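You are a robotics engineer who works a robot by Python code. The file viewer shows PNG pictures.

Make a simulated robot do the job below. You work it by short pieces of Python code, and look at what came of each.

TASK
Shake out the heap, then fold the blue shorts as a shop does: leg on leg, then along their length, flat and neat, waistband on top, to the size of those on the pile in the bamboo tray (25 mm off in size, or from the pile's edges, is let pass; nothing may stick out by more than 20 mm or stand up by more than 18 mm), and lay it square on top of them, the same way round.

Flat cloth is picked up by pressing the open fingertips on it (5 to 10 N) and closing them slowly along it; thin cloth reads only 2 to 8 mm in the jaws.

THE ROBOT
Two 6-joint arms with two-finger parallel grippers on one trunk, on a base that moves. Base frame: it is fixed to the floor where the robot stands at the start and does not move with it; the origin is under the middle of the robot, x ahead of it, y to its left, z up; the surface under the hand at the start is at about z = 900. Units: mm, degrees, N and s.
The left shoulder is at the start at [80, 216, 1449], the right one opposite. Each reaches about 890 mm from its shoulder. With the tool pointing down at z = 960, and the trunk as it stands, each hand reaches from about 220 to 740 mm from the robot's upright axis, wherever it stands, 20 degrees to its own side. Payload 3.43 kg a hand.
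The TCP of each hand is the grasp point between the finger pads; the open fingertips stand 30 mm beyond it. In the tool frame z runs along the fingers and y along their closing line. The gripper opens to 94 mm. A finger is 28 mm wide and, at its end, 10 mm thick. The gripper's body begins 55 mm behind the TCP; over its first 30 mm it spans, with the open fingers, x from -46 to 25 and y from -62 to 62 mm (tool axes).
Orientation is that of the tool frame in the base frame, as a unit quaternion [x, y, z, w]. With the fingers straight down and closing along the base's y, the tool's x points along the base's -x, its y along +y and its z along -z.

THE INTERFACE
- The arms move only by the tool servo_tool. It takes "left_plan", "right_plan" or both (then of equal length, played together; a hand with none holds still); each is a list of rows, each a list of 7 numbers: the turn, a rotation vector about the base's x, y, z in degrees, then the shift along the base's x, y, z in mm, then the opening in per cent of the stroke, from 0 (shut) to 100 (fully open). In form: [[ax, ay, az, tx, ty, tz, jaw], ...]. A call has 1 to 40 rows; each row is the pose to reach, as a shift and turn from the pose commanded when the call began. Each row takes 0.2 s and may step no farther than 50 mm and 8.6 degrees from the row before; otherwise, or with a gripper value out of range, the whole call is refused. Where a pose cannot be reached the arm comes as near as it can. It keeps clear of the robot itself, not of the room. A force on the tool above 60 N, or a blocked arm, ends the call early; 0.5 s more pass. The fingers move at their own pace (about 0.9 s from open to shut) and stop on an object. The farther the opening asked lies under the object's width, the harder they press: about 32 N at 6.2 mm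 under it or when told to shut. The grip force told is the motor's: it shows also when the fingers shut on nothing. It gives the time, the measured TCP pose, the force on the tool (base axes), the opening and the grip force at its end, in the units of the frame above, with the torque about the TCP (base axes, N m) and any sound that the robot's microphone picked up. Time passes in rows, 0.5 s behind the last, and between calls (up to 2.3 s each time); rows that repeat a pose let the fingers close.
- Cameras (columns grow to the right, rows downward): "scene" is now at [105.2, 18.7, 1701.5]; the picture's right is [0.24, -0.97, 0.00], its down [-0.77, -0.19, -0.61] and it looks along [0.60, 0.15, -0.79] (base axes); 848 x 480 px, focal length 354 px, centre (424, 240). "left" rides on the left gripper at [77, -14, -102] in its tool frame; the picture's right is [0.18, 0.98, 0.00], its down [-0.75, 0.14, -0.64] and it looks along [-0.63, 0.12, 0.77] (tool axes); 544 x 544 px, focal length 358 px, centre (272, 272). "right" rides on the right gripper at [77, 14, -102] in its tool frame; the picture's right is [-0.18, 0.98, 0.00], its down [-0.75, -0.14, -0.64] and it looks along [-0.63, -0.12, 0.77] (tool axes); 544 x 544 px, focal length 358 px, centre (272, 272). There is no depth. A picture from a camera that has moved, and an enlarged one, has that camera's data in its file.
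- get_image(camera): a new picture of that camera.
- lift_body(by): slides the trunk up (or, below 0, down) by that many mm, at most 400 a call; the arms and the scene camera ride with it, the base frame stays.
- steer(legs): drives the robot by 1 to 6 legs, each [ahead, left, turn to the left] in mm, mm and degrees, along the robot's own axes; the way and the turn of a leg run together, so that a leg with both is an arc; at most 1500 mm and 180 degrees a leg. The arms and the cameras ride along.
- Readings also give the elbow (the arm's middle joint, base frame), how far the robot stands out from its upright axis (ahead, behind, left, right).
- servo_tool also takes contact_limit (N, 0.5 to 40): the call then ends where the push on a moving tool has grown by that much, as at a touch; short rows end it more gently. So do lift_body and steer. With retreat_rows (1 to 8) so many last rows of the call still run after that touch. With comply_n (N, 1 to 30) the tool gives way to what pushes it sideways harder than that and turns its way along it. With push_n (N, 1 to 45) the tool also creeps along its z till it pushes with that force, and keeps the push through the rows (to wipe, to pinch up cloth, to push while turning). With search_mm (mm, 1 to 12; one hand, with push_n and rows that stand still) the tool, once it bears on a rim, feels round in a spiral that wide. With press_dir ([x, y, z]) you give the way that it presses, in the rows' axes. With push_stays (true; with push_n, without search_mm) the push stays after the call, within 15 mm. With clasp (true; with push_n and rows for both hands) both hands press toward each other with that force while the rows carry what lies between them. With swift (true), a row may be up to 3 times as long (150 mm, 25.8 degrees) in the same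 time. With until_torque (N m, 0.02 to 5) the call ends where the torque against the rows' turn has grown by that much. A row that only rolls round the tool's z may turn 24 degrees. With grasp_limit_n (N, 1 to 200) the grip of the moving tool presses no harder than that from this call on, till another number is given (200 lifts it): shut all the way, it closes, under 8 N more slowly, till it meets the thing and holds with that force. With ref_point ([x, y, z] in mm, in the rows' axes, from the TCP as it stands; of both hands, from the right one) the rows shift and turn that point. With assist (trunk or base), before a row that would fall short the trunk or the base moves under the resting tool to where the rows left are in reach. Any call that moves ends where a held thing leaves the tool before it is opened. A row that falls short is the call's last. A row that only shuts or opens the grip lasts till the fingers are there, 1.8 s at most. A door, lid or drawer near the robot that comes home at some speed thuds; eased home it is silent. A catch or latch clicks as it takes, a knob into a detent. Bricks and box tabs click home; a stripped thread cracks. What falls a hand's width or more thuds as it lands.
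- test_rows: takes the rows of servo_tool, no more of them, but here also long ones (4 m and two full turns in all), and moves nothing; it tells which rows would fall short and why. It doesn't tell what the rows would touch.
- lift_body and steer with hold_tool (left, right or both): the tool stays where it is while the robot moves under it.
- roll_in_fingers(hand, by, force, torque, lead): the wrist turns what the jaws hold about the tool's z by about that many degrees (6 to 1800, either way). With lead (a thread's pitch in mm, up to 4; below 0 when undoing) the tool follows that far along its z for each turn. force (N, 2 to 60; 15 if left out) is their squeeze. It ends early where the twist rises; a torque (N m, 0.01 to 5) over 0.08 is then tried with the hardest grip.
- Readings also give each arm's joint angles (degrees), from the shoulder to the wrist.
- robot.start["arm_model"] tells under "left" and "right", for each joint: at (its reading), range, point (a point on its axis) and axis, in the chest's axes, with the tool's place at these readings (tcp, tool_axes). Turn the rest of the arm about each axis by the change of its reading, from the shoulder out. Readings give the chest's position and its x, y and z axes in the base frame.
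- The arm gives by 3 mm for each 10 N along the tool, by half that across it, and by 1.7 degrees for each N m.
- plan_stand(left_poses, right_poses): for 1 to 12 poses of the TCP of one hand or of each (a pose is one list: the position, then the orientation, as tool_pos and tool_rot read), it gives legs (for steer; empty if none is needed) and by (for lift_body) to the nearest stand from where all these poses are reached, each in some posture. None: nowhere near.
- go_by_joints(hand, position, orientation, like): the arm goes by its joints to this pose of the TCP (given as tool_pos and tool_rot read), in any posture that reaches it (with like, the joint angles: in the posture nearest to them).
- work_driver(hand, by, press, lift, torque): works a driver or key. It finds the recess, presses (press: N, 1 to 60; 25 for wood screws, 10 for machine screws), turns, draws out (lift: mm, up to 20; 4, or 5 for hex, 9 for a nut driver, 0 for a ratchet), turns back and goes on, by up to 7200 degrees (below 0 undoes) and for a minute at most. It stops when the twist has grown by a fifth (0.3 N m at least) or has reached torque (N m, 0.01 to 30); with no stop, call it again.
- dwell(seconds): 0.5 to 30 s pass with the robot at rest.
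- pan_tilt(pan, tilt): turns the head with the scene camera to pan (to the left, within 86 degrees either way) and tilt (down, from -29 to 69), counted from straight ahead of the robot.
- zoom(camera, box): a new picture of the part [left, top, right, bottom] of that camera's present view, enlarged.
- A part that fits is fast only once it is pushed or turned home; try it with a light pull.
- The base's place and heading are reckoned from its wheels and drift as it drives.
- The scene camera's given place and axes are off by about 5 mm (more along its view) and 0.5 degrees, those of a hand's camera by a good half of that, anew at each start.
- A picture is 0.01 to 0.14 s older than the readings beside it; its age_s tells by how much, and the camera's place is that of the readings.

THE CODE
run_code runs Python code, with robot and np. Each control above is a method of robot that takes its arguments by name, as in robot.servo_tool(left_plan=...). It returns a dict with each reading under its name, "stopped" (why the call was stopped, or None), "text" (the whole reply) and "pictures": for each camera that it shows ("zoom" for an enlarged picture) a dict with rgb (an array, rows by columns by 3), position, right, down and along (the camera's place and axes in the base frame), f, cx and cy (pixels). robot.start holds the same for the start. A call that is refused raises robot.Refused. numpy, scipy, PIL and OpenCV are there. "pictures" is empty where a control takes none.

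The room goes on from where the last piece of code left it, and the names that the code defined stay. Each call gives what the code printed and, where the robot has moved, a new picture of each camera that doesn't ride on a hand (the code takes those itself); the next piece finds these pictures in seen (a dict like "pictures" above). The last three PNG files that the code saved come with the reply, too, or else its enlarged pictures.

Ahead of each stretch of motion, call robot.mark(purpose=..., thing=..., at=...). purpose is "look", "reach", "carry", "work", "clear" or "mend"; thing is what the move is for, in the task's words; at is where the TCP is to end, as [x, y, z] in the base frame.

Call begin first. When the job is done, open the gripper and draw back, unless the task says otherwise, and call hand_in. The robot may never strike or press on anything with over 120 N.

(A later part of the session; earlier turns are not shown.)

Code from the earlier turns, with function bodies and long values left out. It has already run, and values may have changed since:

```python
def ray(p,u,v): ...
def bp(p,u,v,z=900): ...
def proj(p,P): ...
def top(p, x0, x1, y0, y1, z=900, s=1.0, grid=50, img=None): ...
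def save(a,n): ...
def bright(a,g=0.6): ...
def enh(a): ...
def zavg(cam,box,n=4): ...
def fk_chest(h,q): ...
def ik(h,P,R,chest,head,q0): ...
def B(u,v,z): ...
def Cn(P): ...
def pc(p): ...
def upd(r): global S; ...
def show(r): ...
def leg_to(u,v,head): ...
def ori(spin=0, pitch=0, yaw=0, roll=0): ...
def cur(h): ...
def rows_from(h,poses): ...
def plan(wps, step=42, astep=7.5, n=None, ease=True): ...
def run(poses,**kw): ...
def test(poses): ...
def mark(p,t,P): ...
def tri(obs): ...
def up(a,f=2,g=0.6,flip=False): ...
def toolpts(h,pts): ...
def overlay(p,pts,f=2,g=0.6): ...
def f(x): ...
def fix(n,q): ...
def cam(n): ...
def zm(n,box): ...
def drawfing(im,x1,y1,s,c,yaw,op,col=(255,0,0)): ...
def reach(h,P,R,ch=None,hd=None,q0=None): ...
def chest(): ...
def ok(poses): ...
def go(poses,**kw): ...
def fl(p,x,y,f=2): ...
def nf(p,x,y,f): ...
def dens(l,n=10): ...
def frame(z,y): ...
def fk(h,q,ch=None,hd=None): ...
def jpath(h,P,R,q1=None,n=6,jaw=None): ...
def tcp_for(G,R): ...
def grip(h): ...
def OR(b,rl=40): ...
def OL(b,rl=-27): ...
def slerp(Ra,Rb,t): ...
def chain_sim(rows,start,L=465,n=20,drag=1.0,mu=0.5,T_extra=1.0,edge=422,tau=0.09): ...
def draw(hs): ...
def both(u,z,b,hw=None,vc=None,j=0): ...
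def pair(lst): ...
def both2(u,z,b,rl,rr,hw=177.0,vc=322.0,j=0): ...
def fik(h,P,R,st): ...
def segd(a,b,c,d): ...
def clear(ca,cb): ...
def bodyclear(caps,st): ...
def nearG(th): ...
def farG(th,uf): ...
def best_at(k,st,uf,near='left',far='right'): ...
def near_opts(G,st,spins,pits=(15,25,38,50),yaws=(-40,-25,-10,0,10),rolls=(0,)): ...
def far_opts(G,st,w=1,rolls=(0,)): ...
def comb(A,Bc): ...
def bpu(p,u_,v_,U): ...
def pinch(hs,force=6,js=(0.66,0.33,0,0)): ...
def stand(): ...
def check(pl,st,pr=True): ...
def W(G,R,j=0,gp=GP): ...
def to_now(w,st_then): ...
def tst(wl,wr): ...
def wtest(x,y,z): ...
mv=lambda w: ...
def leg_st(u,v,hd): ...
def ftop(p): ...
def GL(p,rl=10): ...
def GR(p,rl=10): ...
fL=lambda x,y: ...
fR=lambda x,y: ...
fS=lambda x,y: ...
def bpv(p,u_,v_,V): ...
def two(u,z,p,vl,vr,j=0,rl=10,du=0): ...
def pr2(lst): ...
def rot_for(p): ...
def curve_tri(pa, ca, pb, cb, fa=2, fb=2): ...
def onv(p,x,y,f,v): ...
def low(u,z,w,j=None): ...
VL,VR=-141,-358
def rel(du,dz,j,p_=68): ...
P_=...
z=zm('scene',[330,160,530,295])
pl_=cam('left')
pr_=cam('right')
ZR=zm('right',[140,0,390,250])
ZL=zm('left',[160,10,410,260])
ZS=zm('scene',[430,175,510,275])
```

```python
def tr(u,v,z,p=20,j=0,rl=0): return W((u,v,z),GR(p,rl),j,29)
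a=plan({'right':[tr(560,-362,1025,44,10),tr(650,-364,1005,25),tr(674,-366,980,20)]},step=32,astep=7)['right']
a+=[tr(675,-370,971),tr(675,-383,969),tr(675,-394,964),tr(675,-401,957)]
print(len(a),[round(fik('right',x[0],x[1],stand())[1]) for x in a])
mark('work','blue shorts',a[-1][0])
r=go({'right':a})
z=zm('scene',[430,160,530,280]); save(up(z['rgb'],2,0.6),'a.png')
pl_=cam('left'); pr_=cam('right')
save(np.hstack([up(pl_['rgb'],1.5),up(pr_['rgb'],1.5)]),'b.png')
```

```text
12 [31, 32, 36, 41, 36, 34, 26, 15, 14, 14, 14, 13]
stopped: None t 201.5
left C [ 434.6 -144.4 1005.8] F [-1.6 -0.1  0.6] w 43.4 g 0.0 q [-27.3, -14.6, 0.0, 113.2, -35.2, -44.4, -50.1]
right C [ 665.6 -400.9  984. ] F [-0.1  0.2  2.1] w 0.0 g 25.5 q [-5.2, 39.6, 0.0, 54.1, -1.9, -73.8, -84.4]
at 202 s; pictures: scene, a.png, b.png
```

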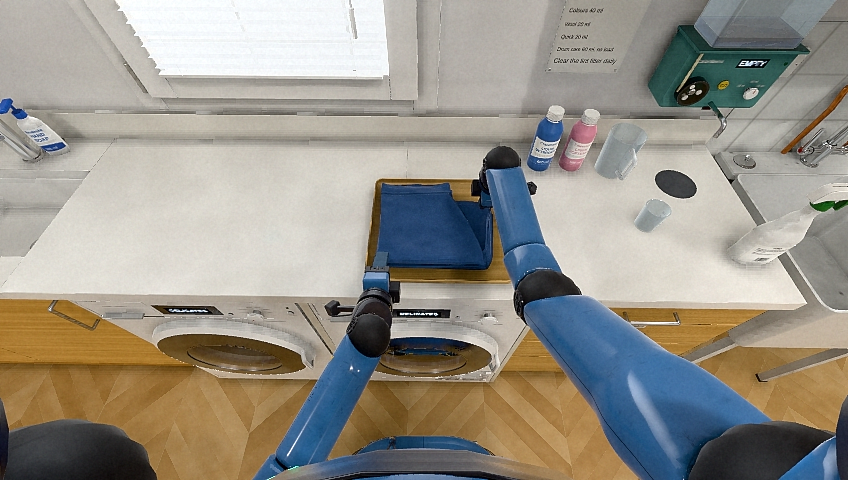

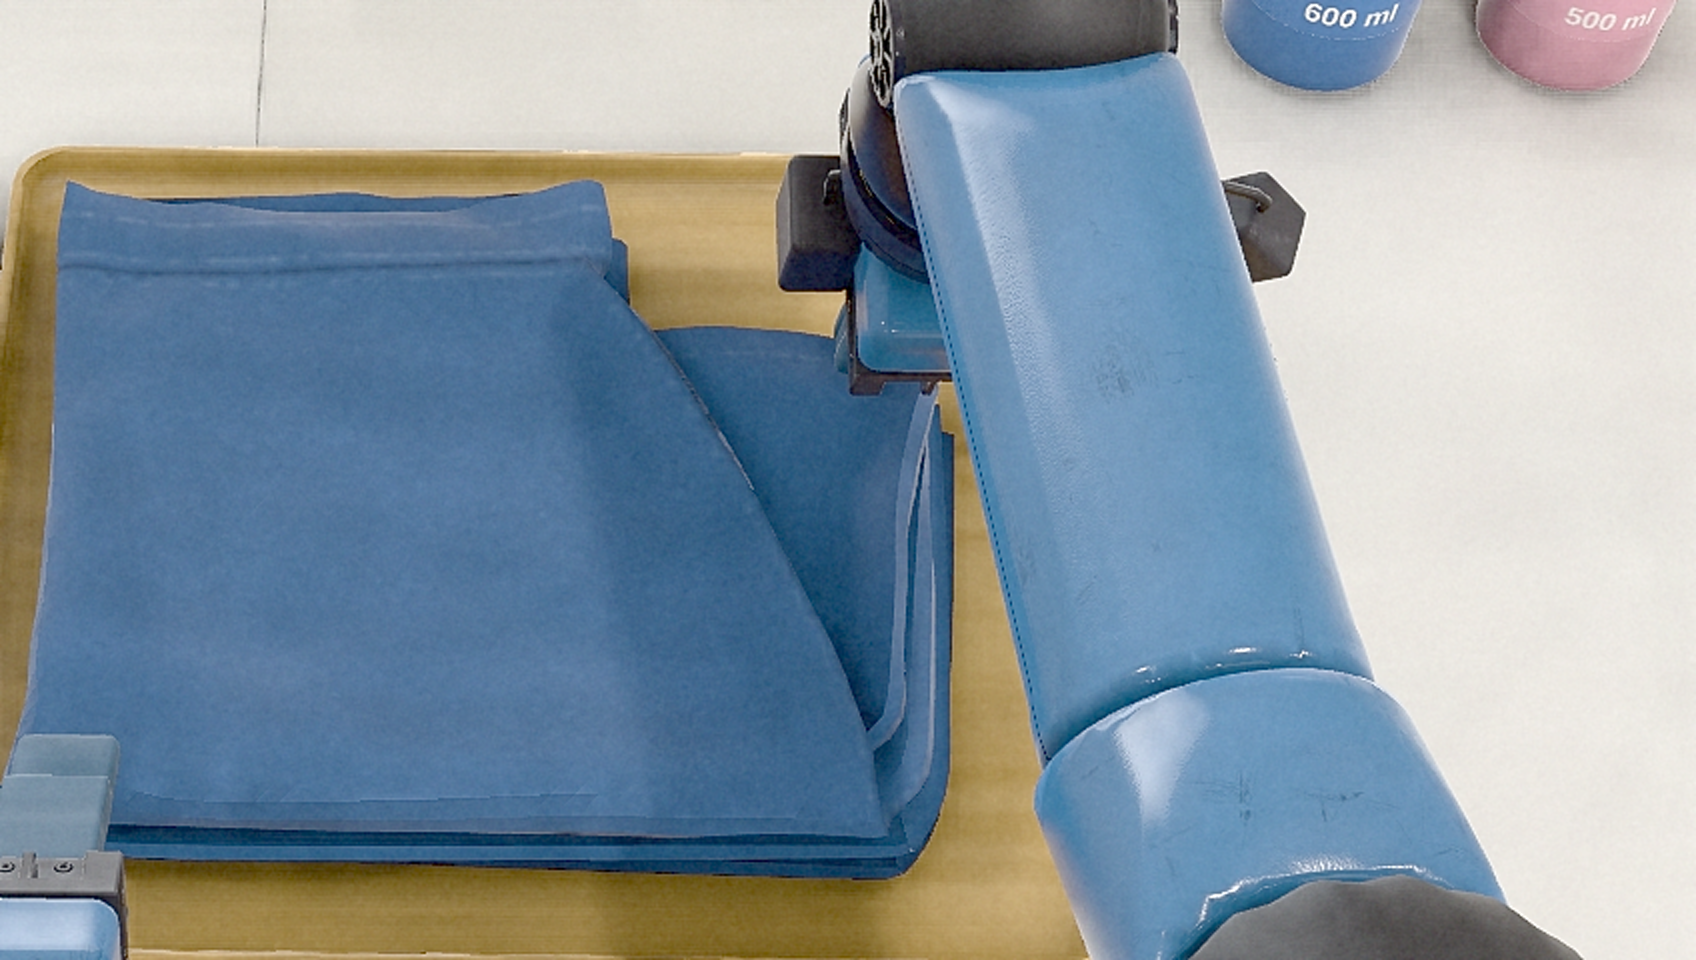

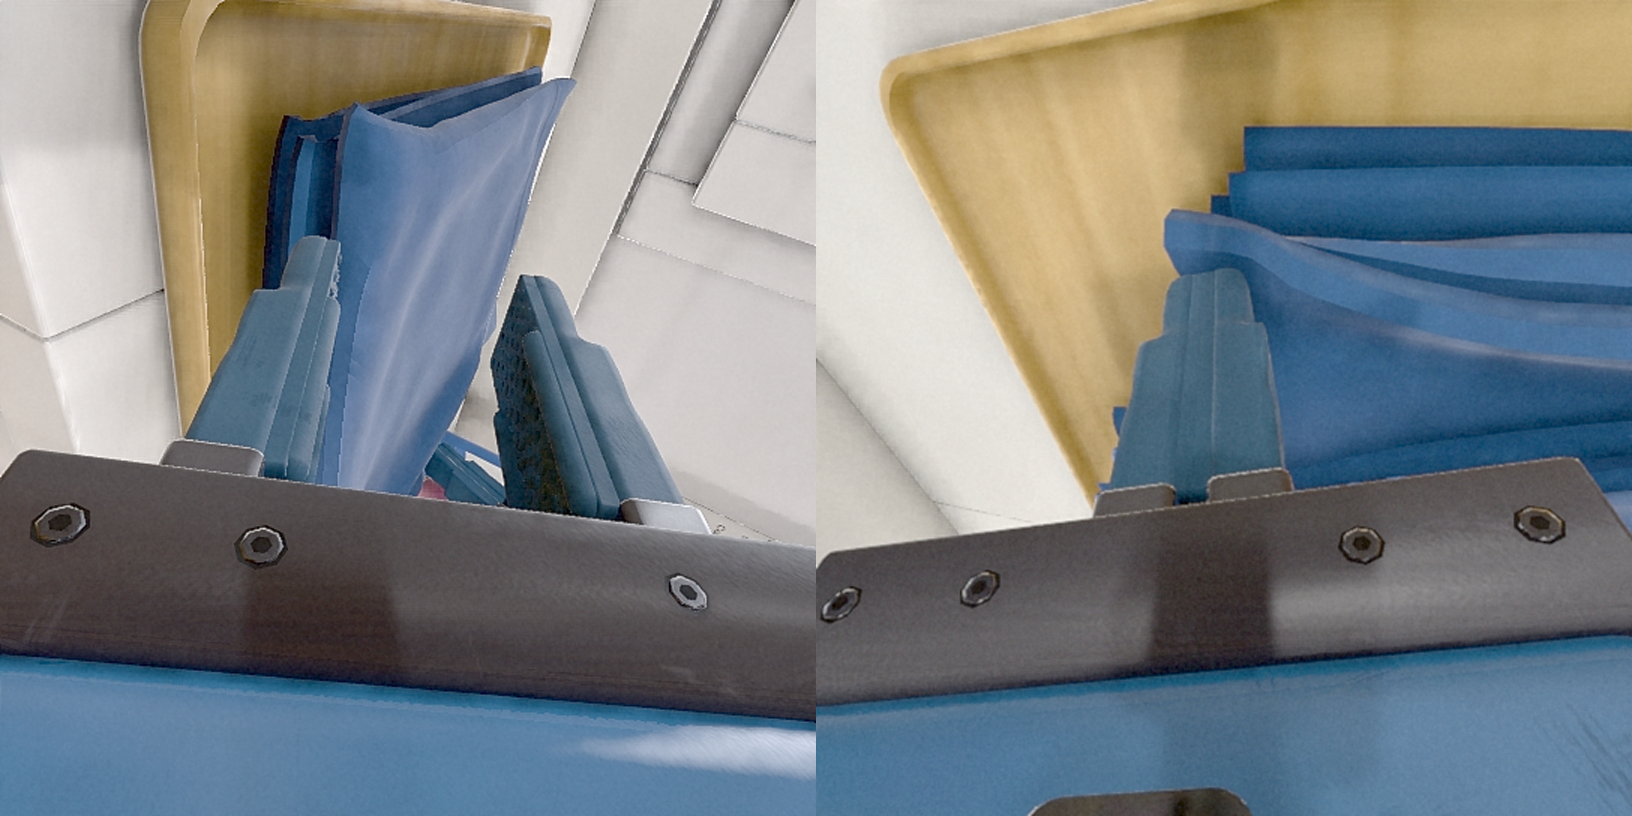

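```python
a=[tr(675,-404,954),tr(675,-406,953),tr(675,-406,953),tr(675,-406,953),tr(675,-406,953)]
mark('work','blue shorts',a[-1][0])
r=run({'right':a},push_n=10,press_dir=[0,0,-1])
print(r['text'][:600])
print(cur('right')[0]+29*cur('right')[1][:,2])
pr_=cam('right'); zr=zm('right',[200,50,544,394]); save(up(zr['rgb'],2),'b.png')
z=zm('scene',[430,160,530,280]); save(up(z['rgb'],2,0.6),'a.png')
```

```text
stopped: None t 202.9
left C [ 434.7 -144.7 1005.7] F [-2.2 -0.1  2.1] w 43.4 g 0.0 q [-27.3, -14.6, 0.0, 113.2, -35.2, -44.4, -50.1]
right C [ 664.5 -406.3  974.5] F [-1.   0.8  3.6] w 0.0 g 25.0 q [-4.7, 39.3, 0.0, 52.9, -1.7, -72.3, -84.9]
t: 202.9
left_tool_pos: [398.7, -225.7, 1005.7]
left_tool_rot: [0.659, 0.543, 0.331, 0.402]
left_contact_force: [-2.2, 0.3, 2.1]
left_mean force: [-1.93, 0.37, 1.77]
left_ft_torque: [0.11, 0.38, 0.04]
left_width: 43.4
left_finger_force: 0.0
left_joint angles: [-27.3, -14.6, 0.0, 113.2, -35.2, -44.4, -50.1]
left_elbow: [-32.0, 7.0, 1089.0]
right_tool_pos: [573.9, -526.6, 974.5]
right_tool_rot: [-0.626, 0.76, -0.133, 0.111]
right_contact_force: [-0.8, 1.0, 3.6]
right_mean force: [-0.69, 1.12, 4.52]
right_ft_torque: [-0.02, 0.11, 0.14]
right_width: 0.0
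right_finger_force: 25.0
right_joint angles:
[ 674.44377639 -406.18682565  947.24147512]
at 203 s; pictures: scene, b.png, a.png
```

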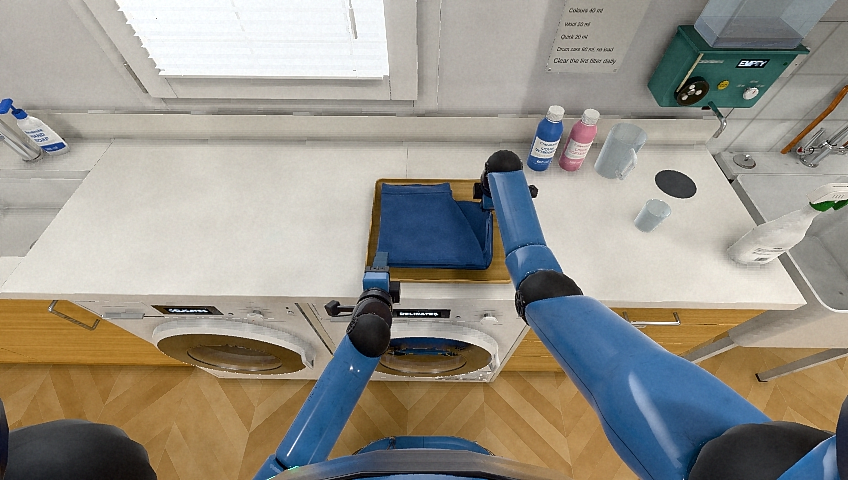

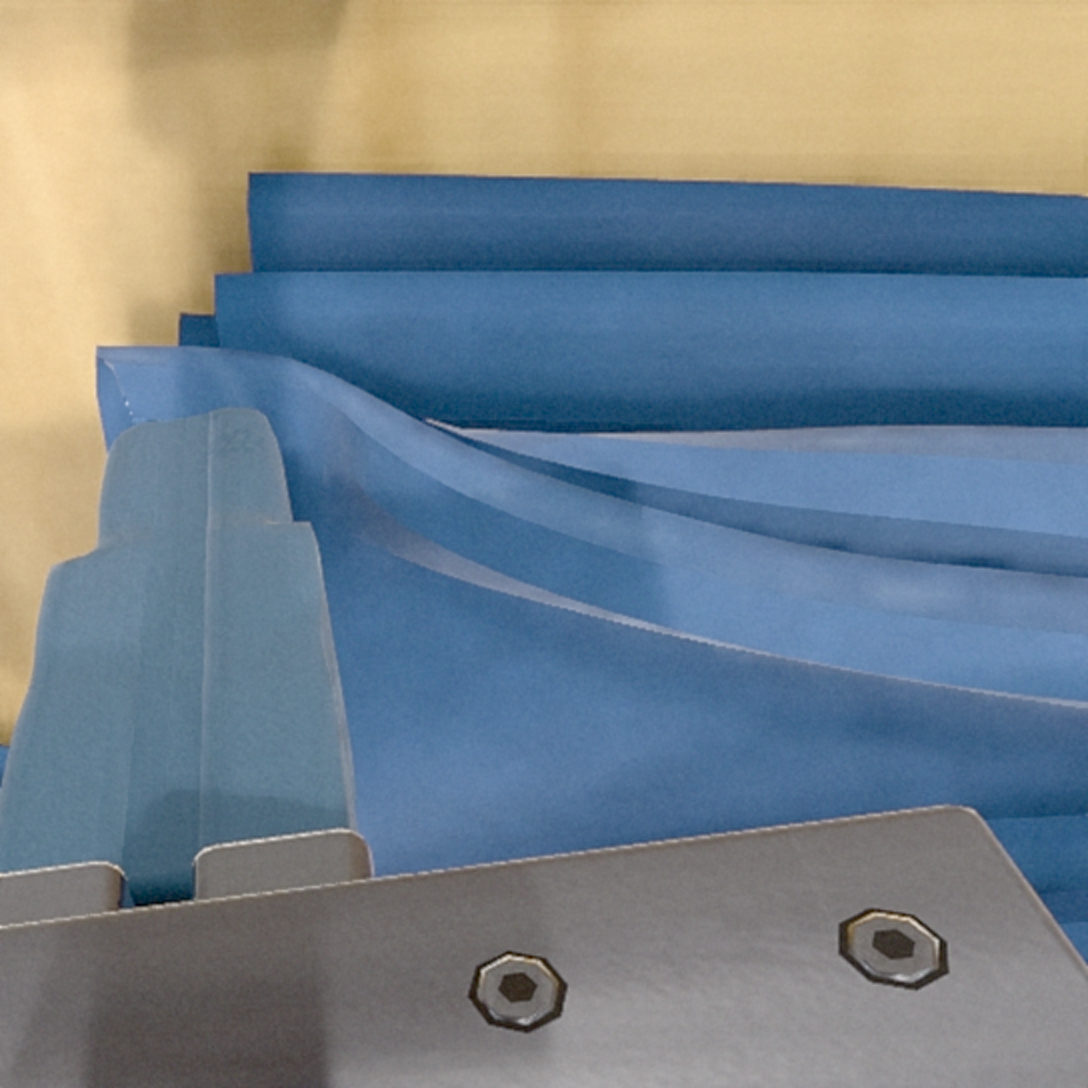

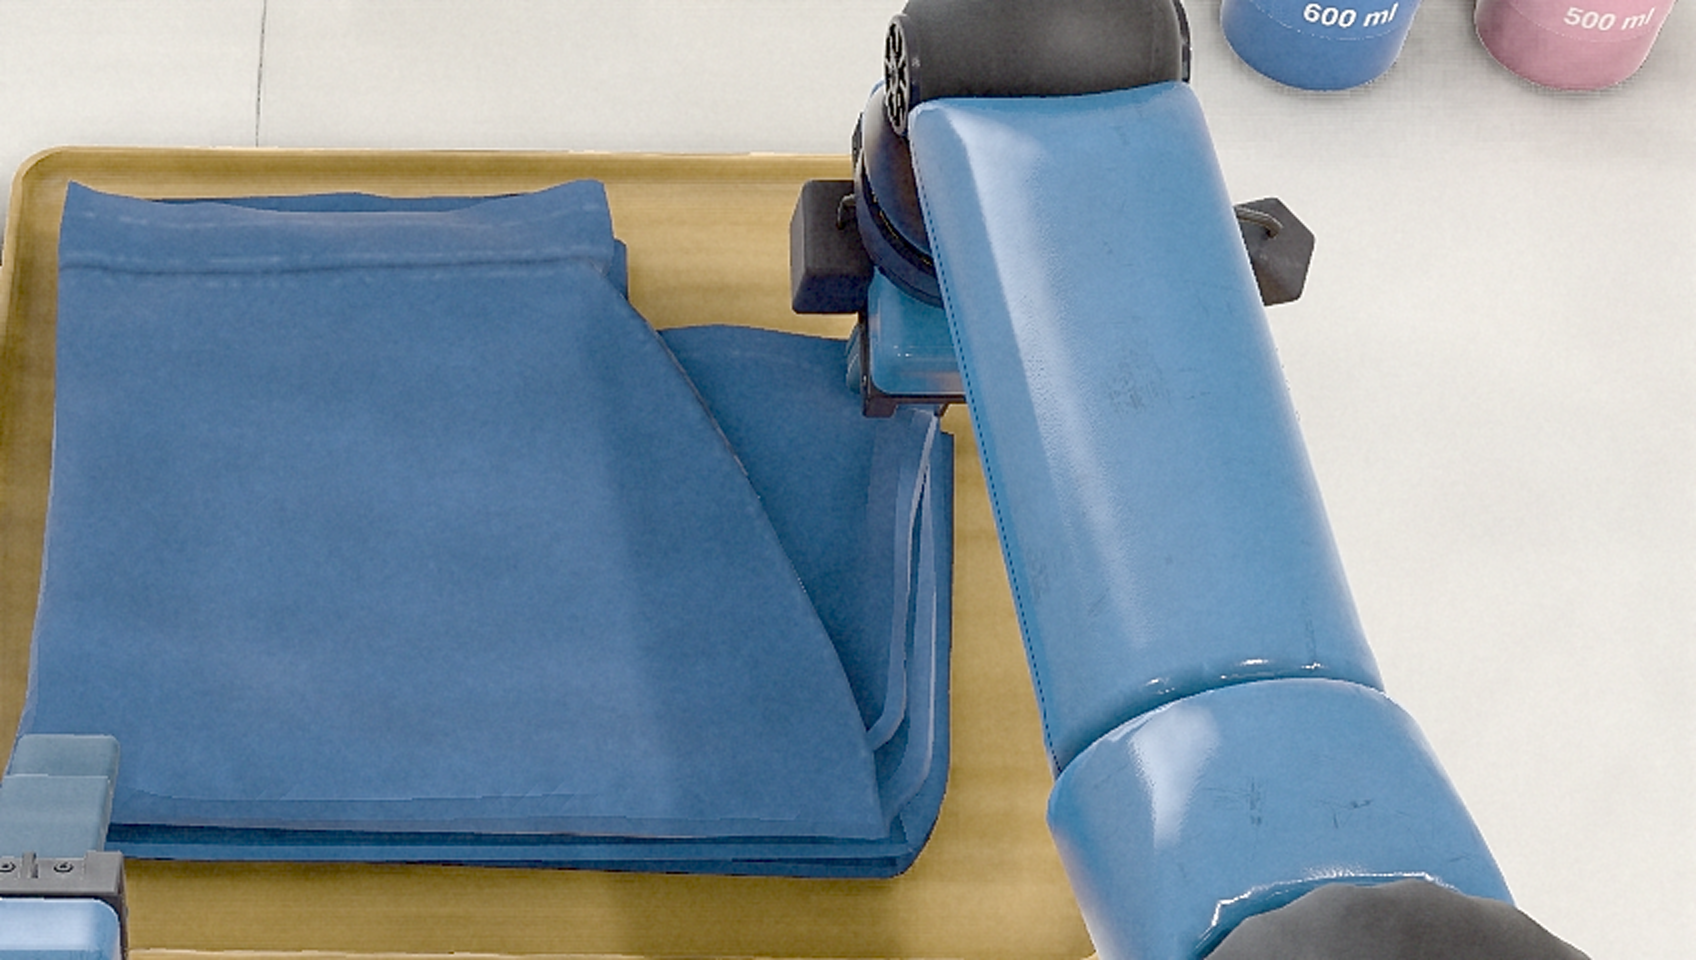

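```python
P,R=cur('right')
a=[(P,R,0)]*4+[(P+[0,-2,0],R,0),(P+[0,-4,0],R,0),(P+[0,-4,0],R,0)]
r=run({'right':a},push_n=10,press_dir=[0,0,-1])
print(r['right_mean force'],cur('right')[0]+29*cur('right')[1][:,2])
zr0=zm('right',[200,50,544,394])
a=[tr(674,-408,958),tr(668,-402,980),tr(648,-388,992),tr(630,-376,988)]
mark('work','blue shorts',a[-1][0])
r=go({'right':a})
zr=zm('right',[120,50,464,394]); save(np.hstack([up(zr0['rgb'],1.5),up(zr['rgb'],1.5)]),'b.png')
z=zm('scene',[430,160,530,280]); save(up(z['rgb'],2,0.6),'a.png')
```

```text
stopped: None t 204.5
left C [ 433.4 -143.4 1006.3] F [-1.1 -0.7  2. ] w 43.4 g 0.1 q [-27.3, -14.6, 0.0, 113.2, -35.2, -44.4, -50.1]
right C [ 665.2 -406.9  972.3] F [-2.9  2.5  9.6] w 0.0 g 24.9 q [-4.4, 39.6, 0.0, 51.7, -1.3, -71.2, -85.3]
Traceback (most recent call last):
  File "code122", line 4, in <module>
    print(r['right_mean force'],cur('right')[0]+29*cur('right')[1][:,2])
          ~^^^^^^^^^^^^^^^^^^^^
KeyError: 'right_mean force'
at 205 s; pictures: scene
```

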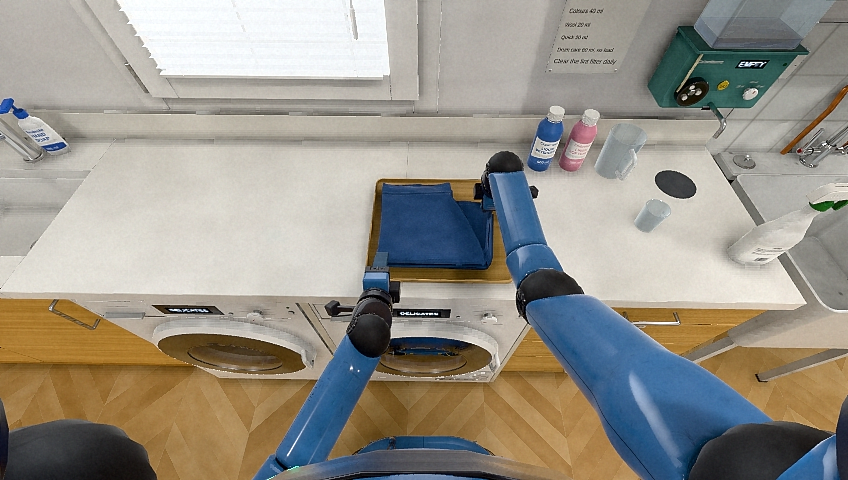

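```python
zr0=zm('right',[200,50,544,394])
a=[tr(674,-408,959),tr(668,-402,982),tr(648,-388,994),tr(630,-376,990)]
mark('work','blue shorts',a[-1][0])
r=go({'right':a})
zr=zm('right',[120,50,464,394]); save(np.hstack([up(zr0['rgb'],1.5),up(zr['rgb'],1.5)]),'b.png')
z=zm('scene',[430,160,530,280]); save(up(z['rgb'],2,0.6),'a.png')
```

```text
stopped: None t 205.9
left C [ 434.9 -144.8 1005.8] F [-2.9 -0.7  1.7] w 43.4 g 0.0 q [-27.3, -14.6, 0.0, 113.3, -35.2, -44.4, -50.1]
right C [ 619.7 -379.7 1012.6] F [ 0.1 -0.8  1.4] w 0.0 g 24.9 q [-8.2, 31.3, 0.0, 73.8, -3.4, -85.6, -81.8]
at 206 s; pictures: scene, b.png, a.png
```

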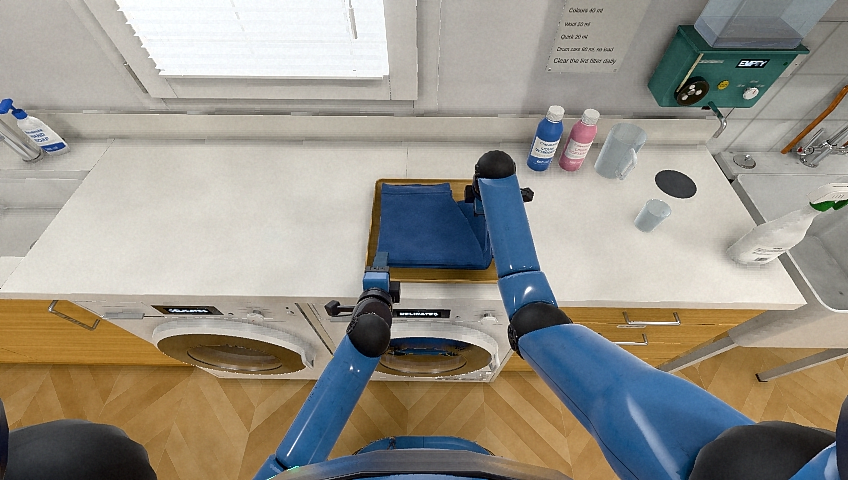

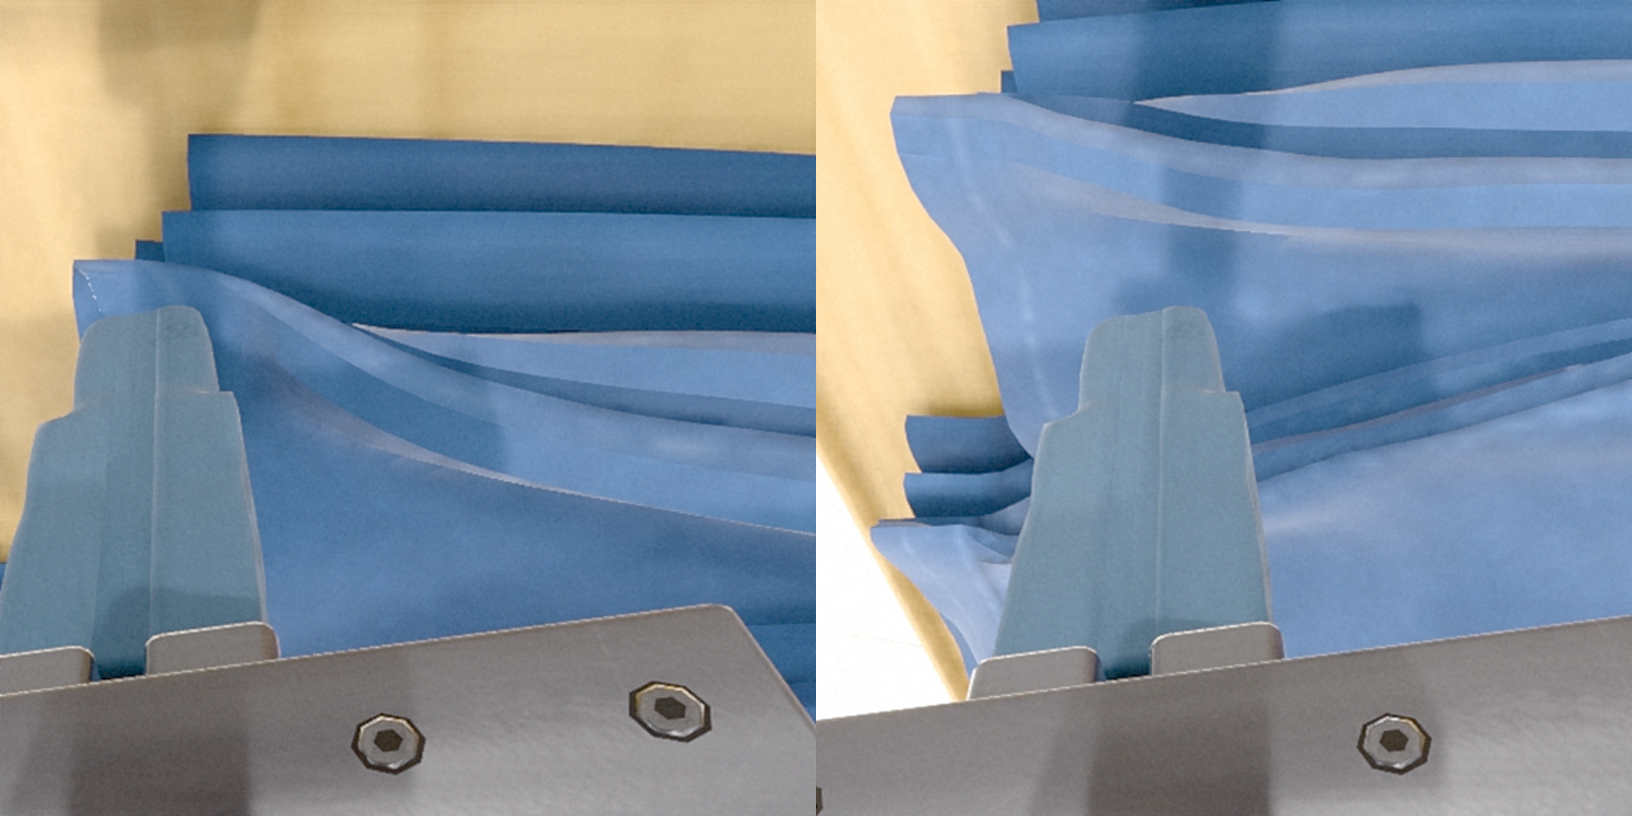

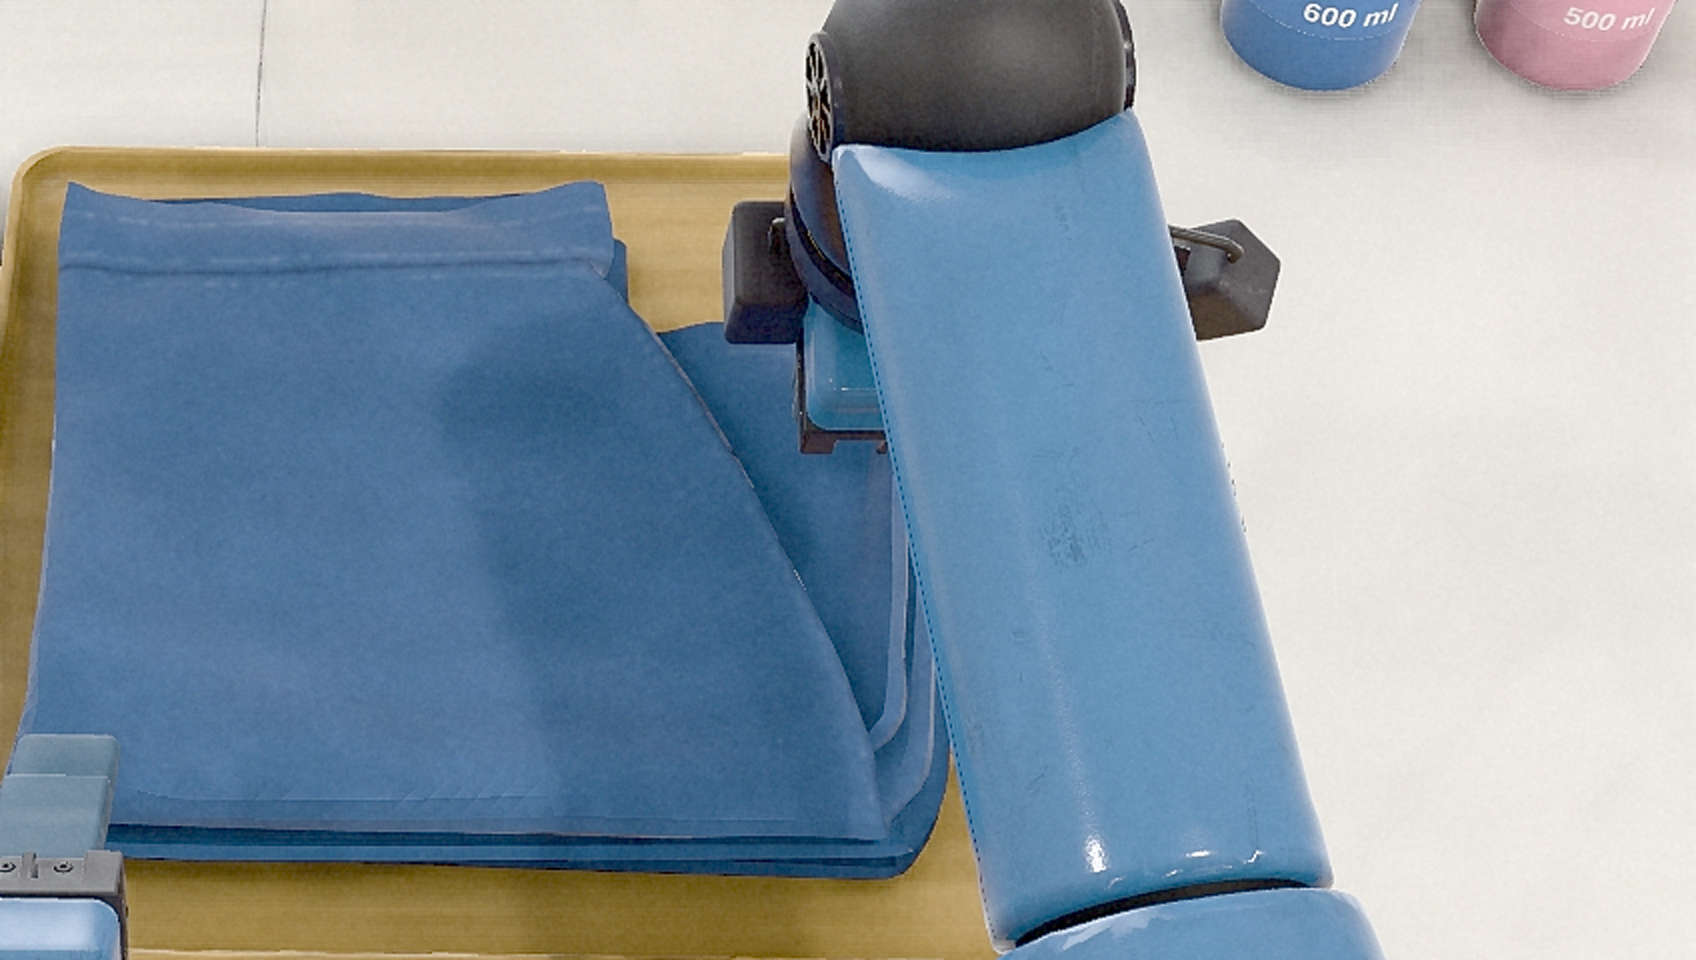

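```python
def dab(u,pre,vin=-373,vout=-406,F=10):
    a=pre+[tr(u,vin,970),tr(u,vin-11,967),tr(u,(vin+vout)/2-6,961),tr(u,vout+3,953),tr(u,vout,949)]
    mark('work','blue shorts',a[-1][0]); go({'right':a})
    P,R=cur('right')
    return run({'right':[(P,R,0)]*3+[(P+[0,-2,0],R,0),(P+[0,-4,0],R,0),(P+[0,-4,0],R,0)]},push_n=F,press_dir=[0,0,-1])
r=dab(630,[])
print(cur('right')[0]+29*cur('right')[1][:,2])
zr0=zm('right',[120,50,464,394])
a=[tr(630,-405,962),tr(622,-400,984),tr(604,-388,994),tr(588,-378,990)]
mark('work','blue shorts',a[-1][0])
r=go({'right':a})
zr=zm('right',[100,30,464,394]); save(np.hstack([up(zr0['rgb'],1.5),up(zr['rgb'],1.5)]),'b.png')
```

```text
stopped: None t 207.3
left C [ 433.7 -144.1 1006.3] F [-2.9 -0.1  1.4] w 43.4 g 0.0 q [-27.3, -14.6, 0.0, 113.2, -35.2, -44.4, -50.1]
right C [ 619.3 -405.1  978.5] F [-0.8 -0.5  6. ] w 0.0 g 25.0 q [-5.1, 30.2, 0.0, 69.4, -1.7, -79.8, -84.9]
stopped: None t 209.2
left C [ 433.5 -143.5 1006.2] F [-2.9 -0.1  1.4] w 43.4 g 0.0 q [-27.3, -14.6, 0.0, 113.2, -35.2, -44.4, -50.1]
right C [ 619.6 -407.   972.3] F [-1.2  3.8  9.9] w 0.0 g 24.6 q [-4.8, 30.0, 0.0, 68.5, -1.3, -78.6, -85.3]
[ 629.52173472 -406.84658239  945.06761396]
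stopped: None t 210.9
left C [ 434.4 -144.5 1005.9] F [-2.5  0.   2.2] w 43.4 g 0.2 q [-27.3, -14.6, 0.0, 113.3, -35.2, -44.4, -50.1]
right C [ 578.7 -379.8 1013.3] F [-0.3 -1.1  2.2] w 0.0 g 25.1 q [-8.7, 24.7, 0.0, 84.8, -3.2, -90.2, -81.6]
at 211 s; pictures: scene, b.png
```

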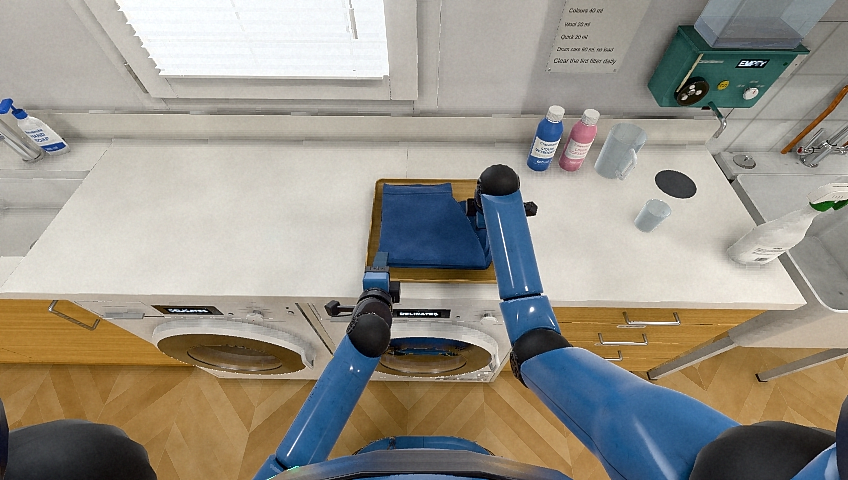

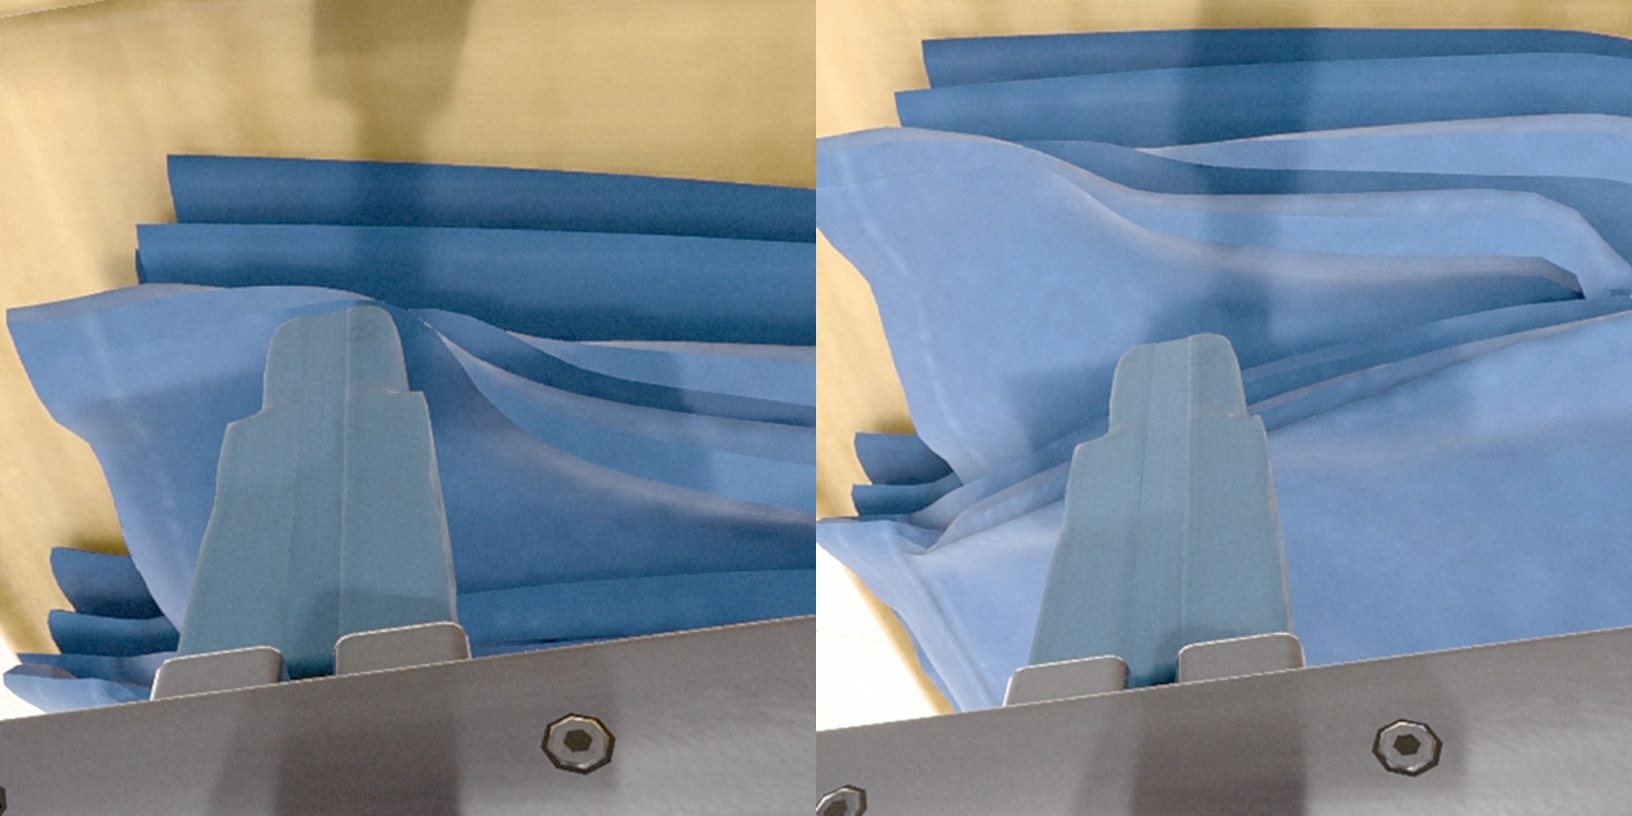

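```python
def press(F=10,dv=-4):
    P,R=cur('right')
    return run({'right':[(P,R,0)]*3+[(P+[0,dv/2,0],R,0),(P+[0,dv,0],R,0),(P+[0,dv,0],R,0)]},push_n=F,press_dir=[0,0,-1])
a=[tr(588,-376,970),tr(588,-379,961),tr(588,-390,958),tr(588,-400,953),tr(588,-405,949)]
mark('work','blue shorts',a[-1][0]); go({'right':a}); press()
print(cur('right')[0]+29*cur('right')[1][:,2])
zr0=zm('right',[120,50,464,394])
a=[tr(588,-404,962),tr(580,-402,984),tr(564,-396,996),tr(550,-390,994)]
mark('work','blue shorts',a[-1][0])
r=go({'right':a})
zr=zm('right',[70,0,464,394]); save(np.hstack([up(zr0['rgb'],1.5),up(zr['rgb'],1.5)]),'b.png')
pl_=cam('left'); save(up(zm('left',[160,10,460,310])['rgb'],2),'c.png')
```

```text
stopped: None t 212.4
left C [ 434.5 -144.3 1005.8] F [-2.5  0.   2.2] w 43.4 g 0.0 q [-27.3, -14.6, 0.0, 113.2, -35.2, -44.4, -50.1]
right C [ 577.8 -404.6  975.8] F [ 0.4 -0.   1.6] w 0.0 g 24.5 q [-5.8, 22.7, 0.0, 81.1, -2.3, -83.9, -84.0]
stopped: None t 213.7
left C [ 433.6 -143.4 1006.1] F [-2.5  0.   2.2] w 43.4 g 0.1 q [-27.3, -14.6, 0.0, 113.2, -35.2, -44.4, -50.1]
right C [ 577.8 -406.8  972.1] F [-1.2  2.8  8.5] w 0.0 g 24.9 q [-5.3, 22.4, 0.0, 80.6, -1.8, -82.7, -84.4]
[ 587.95123877 -406.67722601  944.92705306]
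stopped: None t 214.9
left C [ 434.5 -144.7 1006. ] F [-2.6 -1.3  1.4] w 43.4 g 0.0 q [-27.3, -14.6, 0.0, 113.3, -35.2, -44.4, -50.1]
right C [ 540.2 -392.2 1017.5] F [ 0.4 -1.2  2. ] w 0.0 g 25.3 q [-7.8, 18.6, 0.0, 95.1, -2.7, -94.0, -82.4]
at 215 s; pictures: scene, b.png, c.png
```

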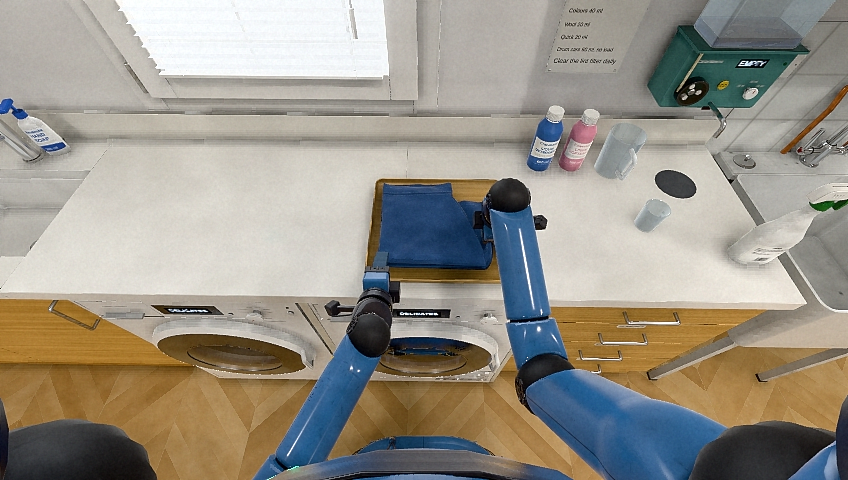

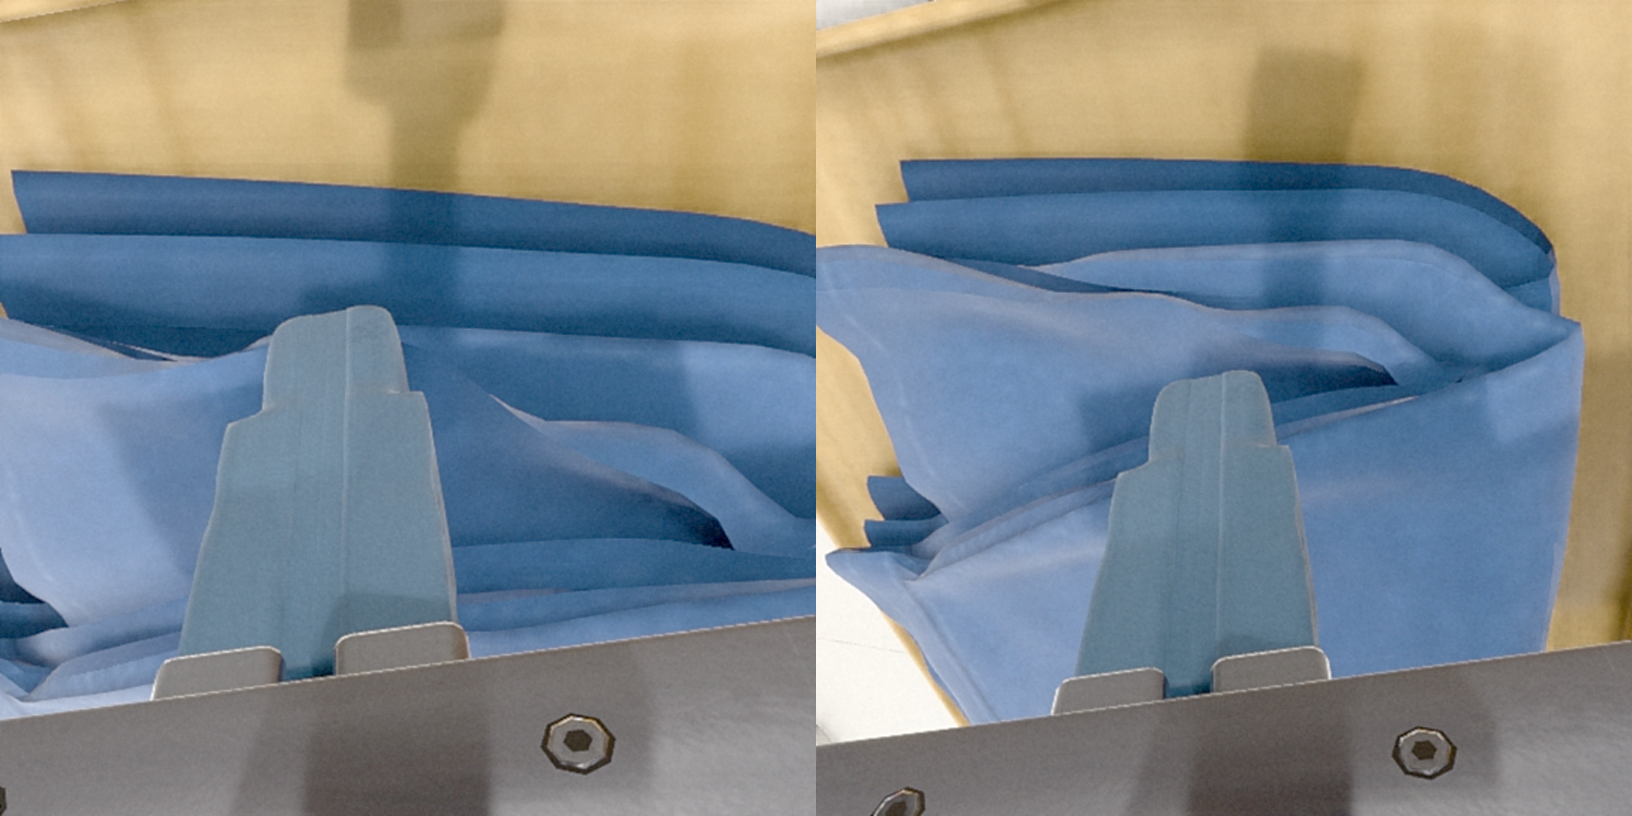

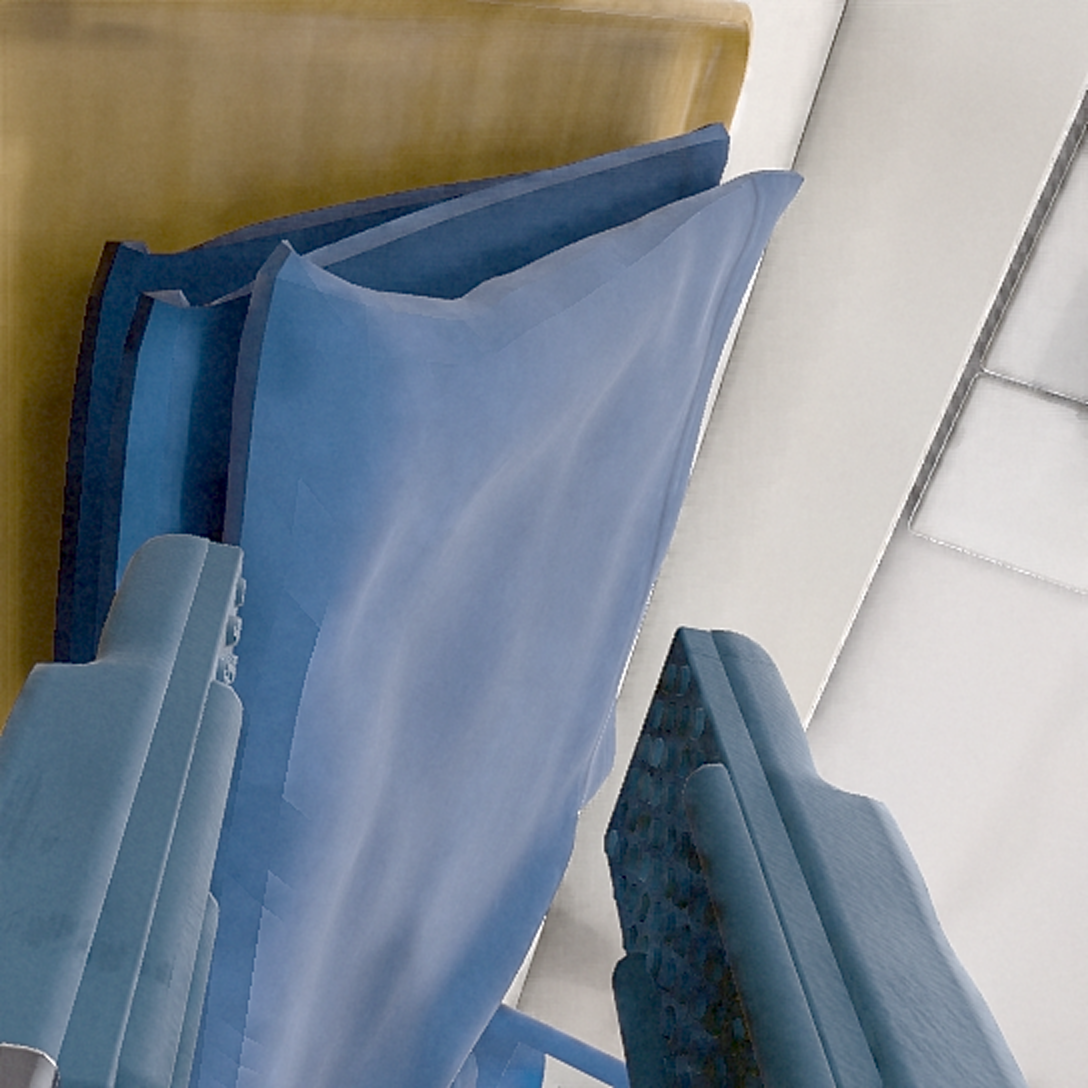

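```python
ZL2=zm('left',[160,10,460,310])
print(ZL2['position'].round())
for q in [(800,182),(750,290),(700,440),(660,570),(620,700),(612,765),(580,815),(570,865),(540,935),(500,1005),(450,1085)]:
    print(q,[onv(ZL2,*q,2,v).astype(int).tolist() for v in (-150,-200,-250,-300,-350)])
ZS2=zm('scene',[370,178,500,275]); save(up(ZS2['rgb'],2,0.6),'a.png')
# plane sweep between head camera and right camera on the top flap
ZR2=zm('right',[200,150,500,330]); save(up(ZR2['rgb'],2,0.6),'b.png')
```

```text
[ 338.  -74. 1038.]
(800, 182) [[1028, -150, 902], [1482, -200, 812], [1936, -250, 723], [2389, -300, 633], [2843, -350, 543]]
(750, 290) [[763, -150, 950], [1043, -200, 892], [1323, -250, 835], [1602, -300, 777], [1882, -350, 719]]
(700, 440) [[607, -150, 983], [784, -200, 946], [961, -250, 909], [1138, -300, 872], [1315, -350, 835]]
(660, 570) [[536, -150, 998], [666, -200, 971], [795, -250, 944], [925, -300, 917], [1055, -350, 891]]
(620, 700) [[490, -150, 1008], [589, -200, 987], [689, -250, 967], [789, -300, 946], [888, -350, 926]]
(612, 765) [[473, -150, 1012], [562, -200, 995], [651, -250, 978], [740, -300, 961], [829, -350, 944]]
(580, 815) [[460, -150, 1013], [541, -200, 997], [621, -250, 980], [702, -300, 963], [782, -350, 947]]
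(570, 865) [[451, -150, 1016], [525, -200, 1001], [599, -250, 986], [673, -300, 971], [747, -350, 957]]
(540, 935) [[438, -150, 1018], [503, -200, 1004], [568, -250, 991], [634, -300, 977], [699, -350, 964]]
(500, 1005) [[426, -150, 1019], [483, -200, 1006], [541, -250, 993], [598, -300, 980], [656, -350, 967]]
(450, 1085) [[414, -150, 1020], [463, -200, 1007], [513, -250, 995], [563, -300, 982], [613, -350, 970]]
at 215 s; pictures: a.png, b.png
```

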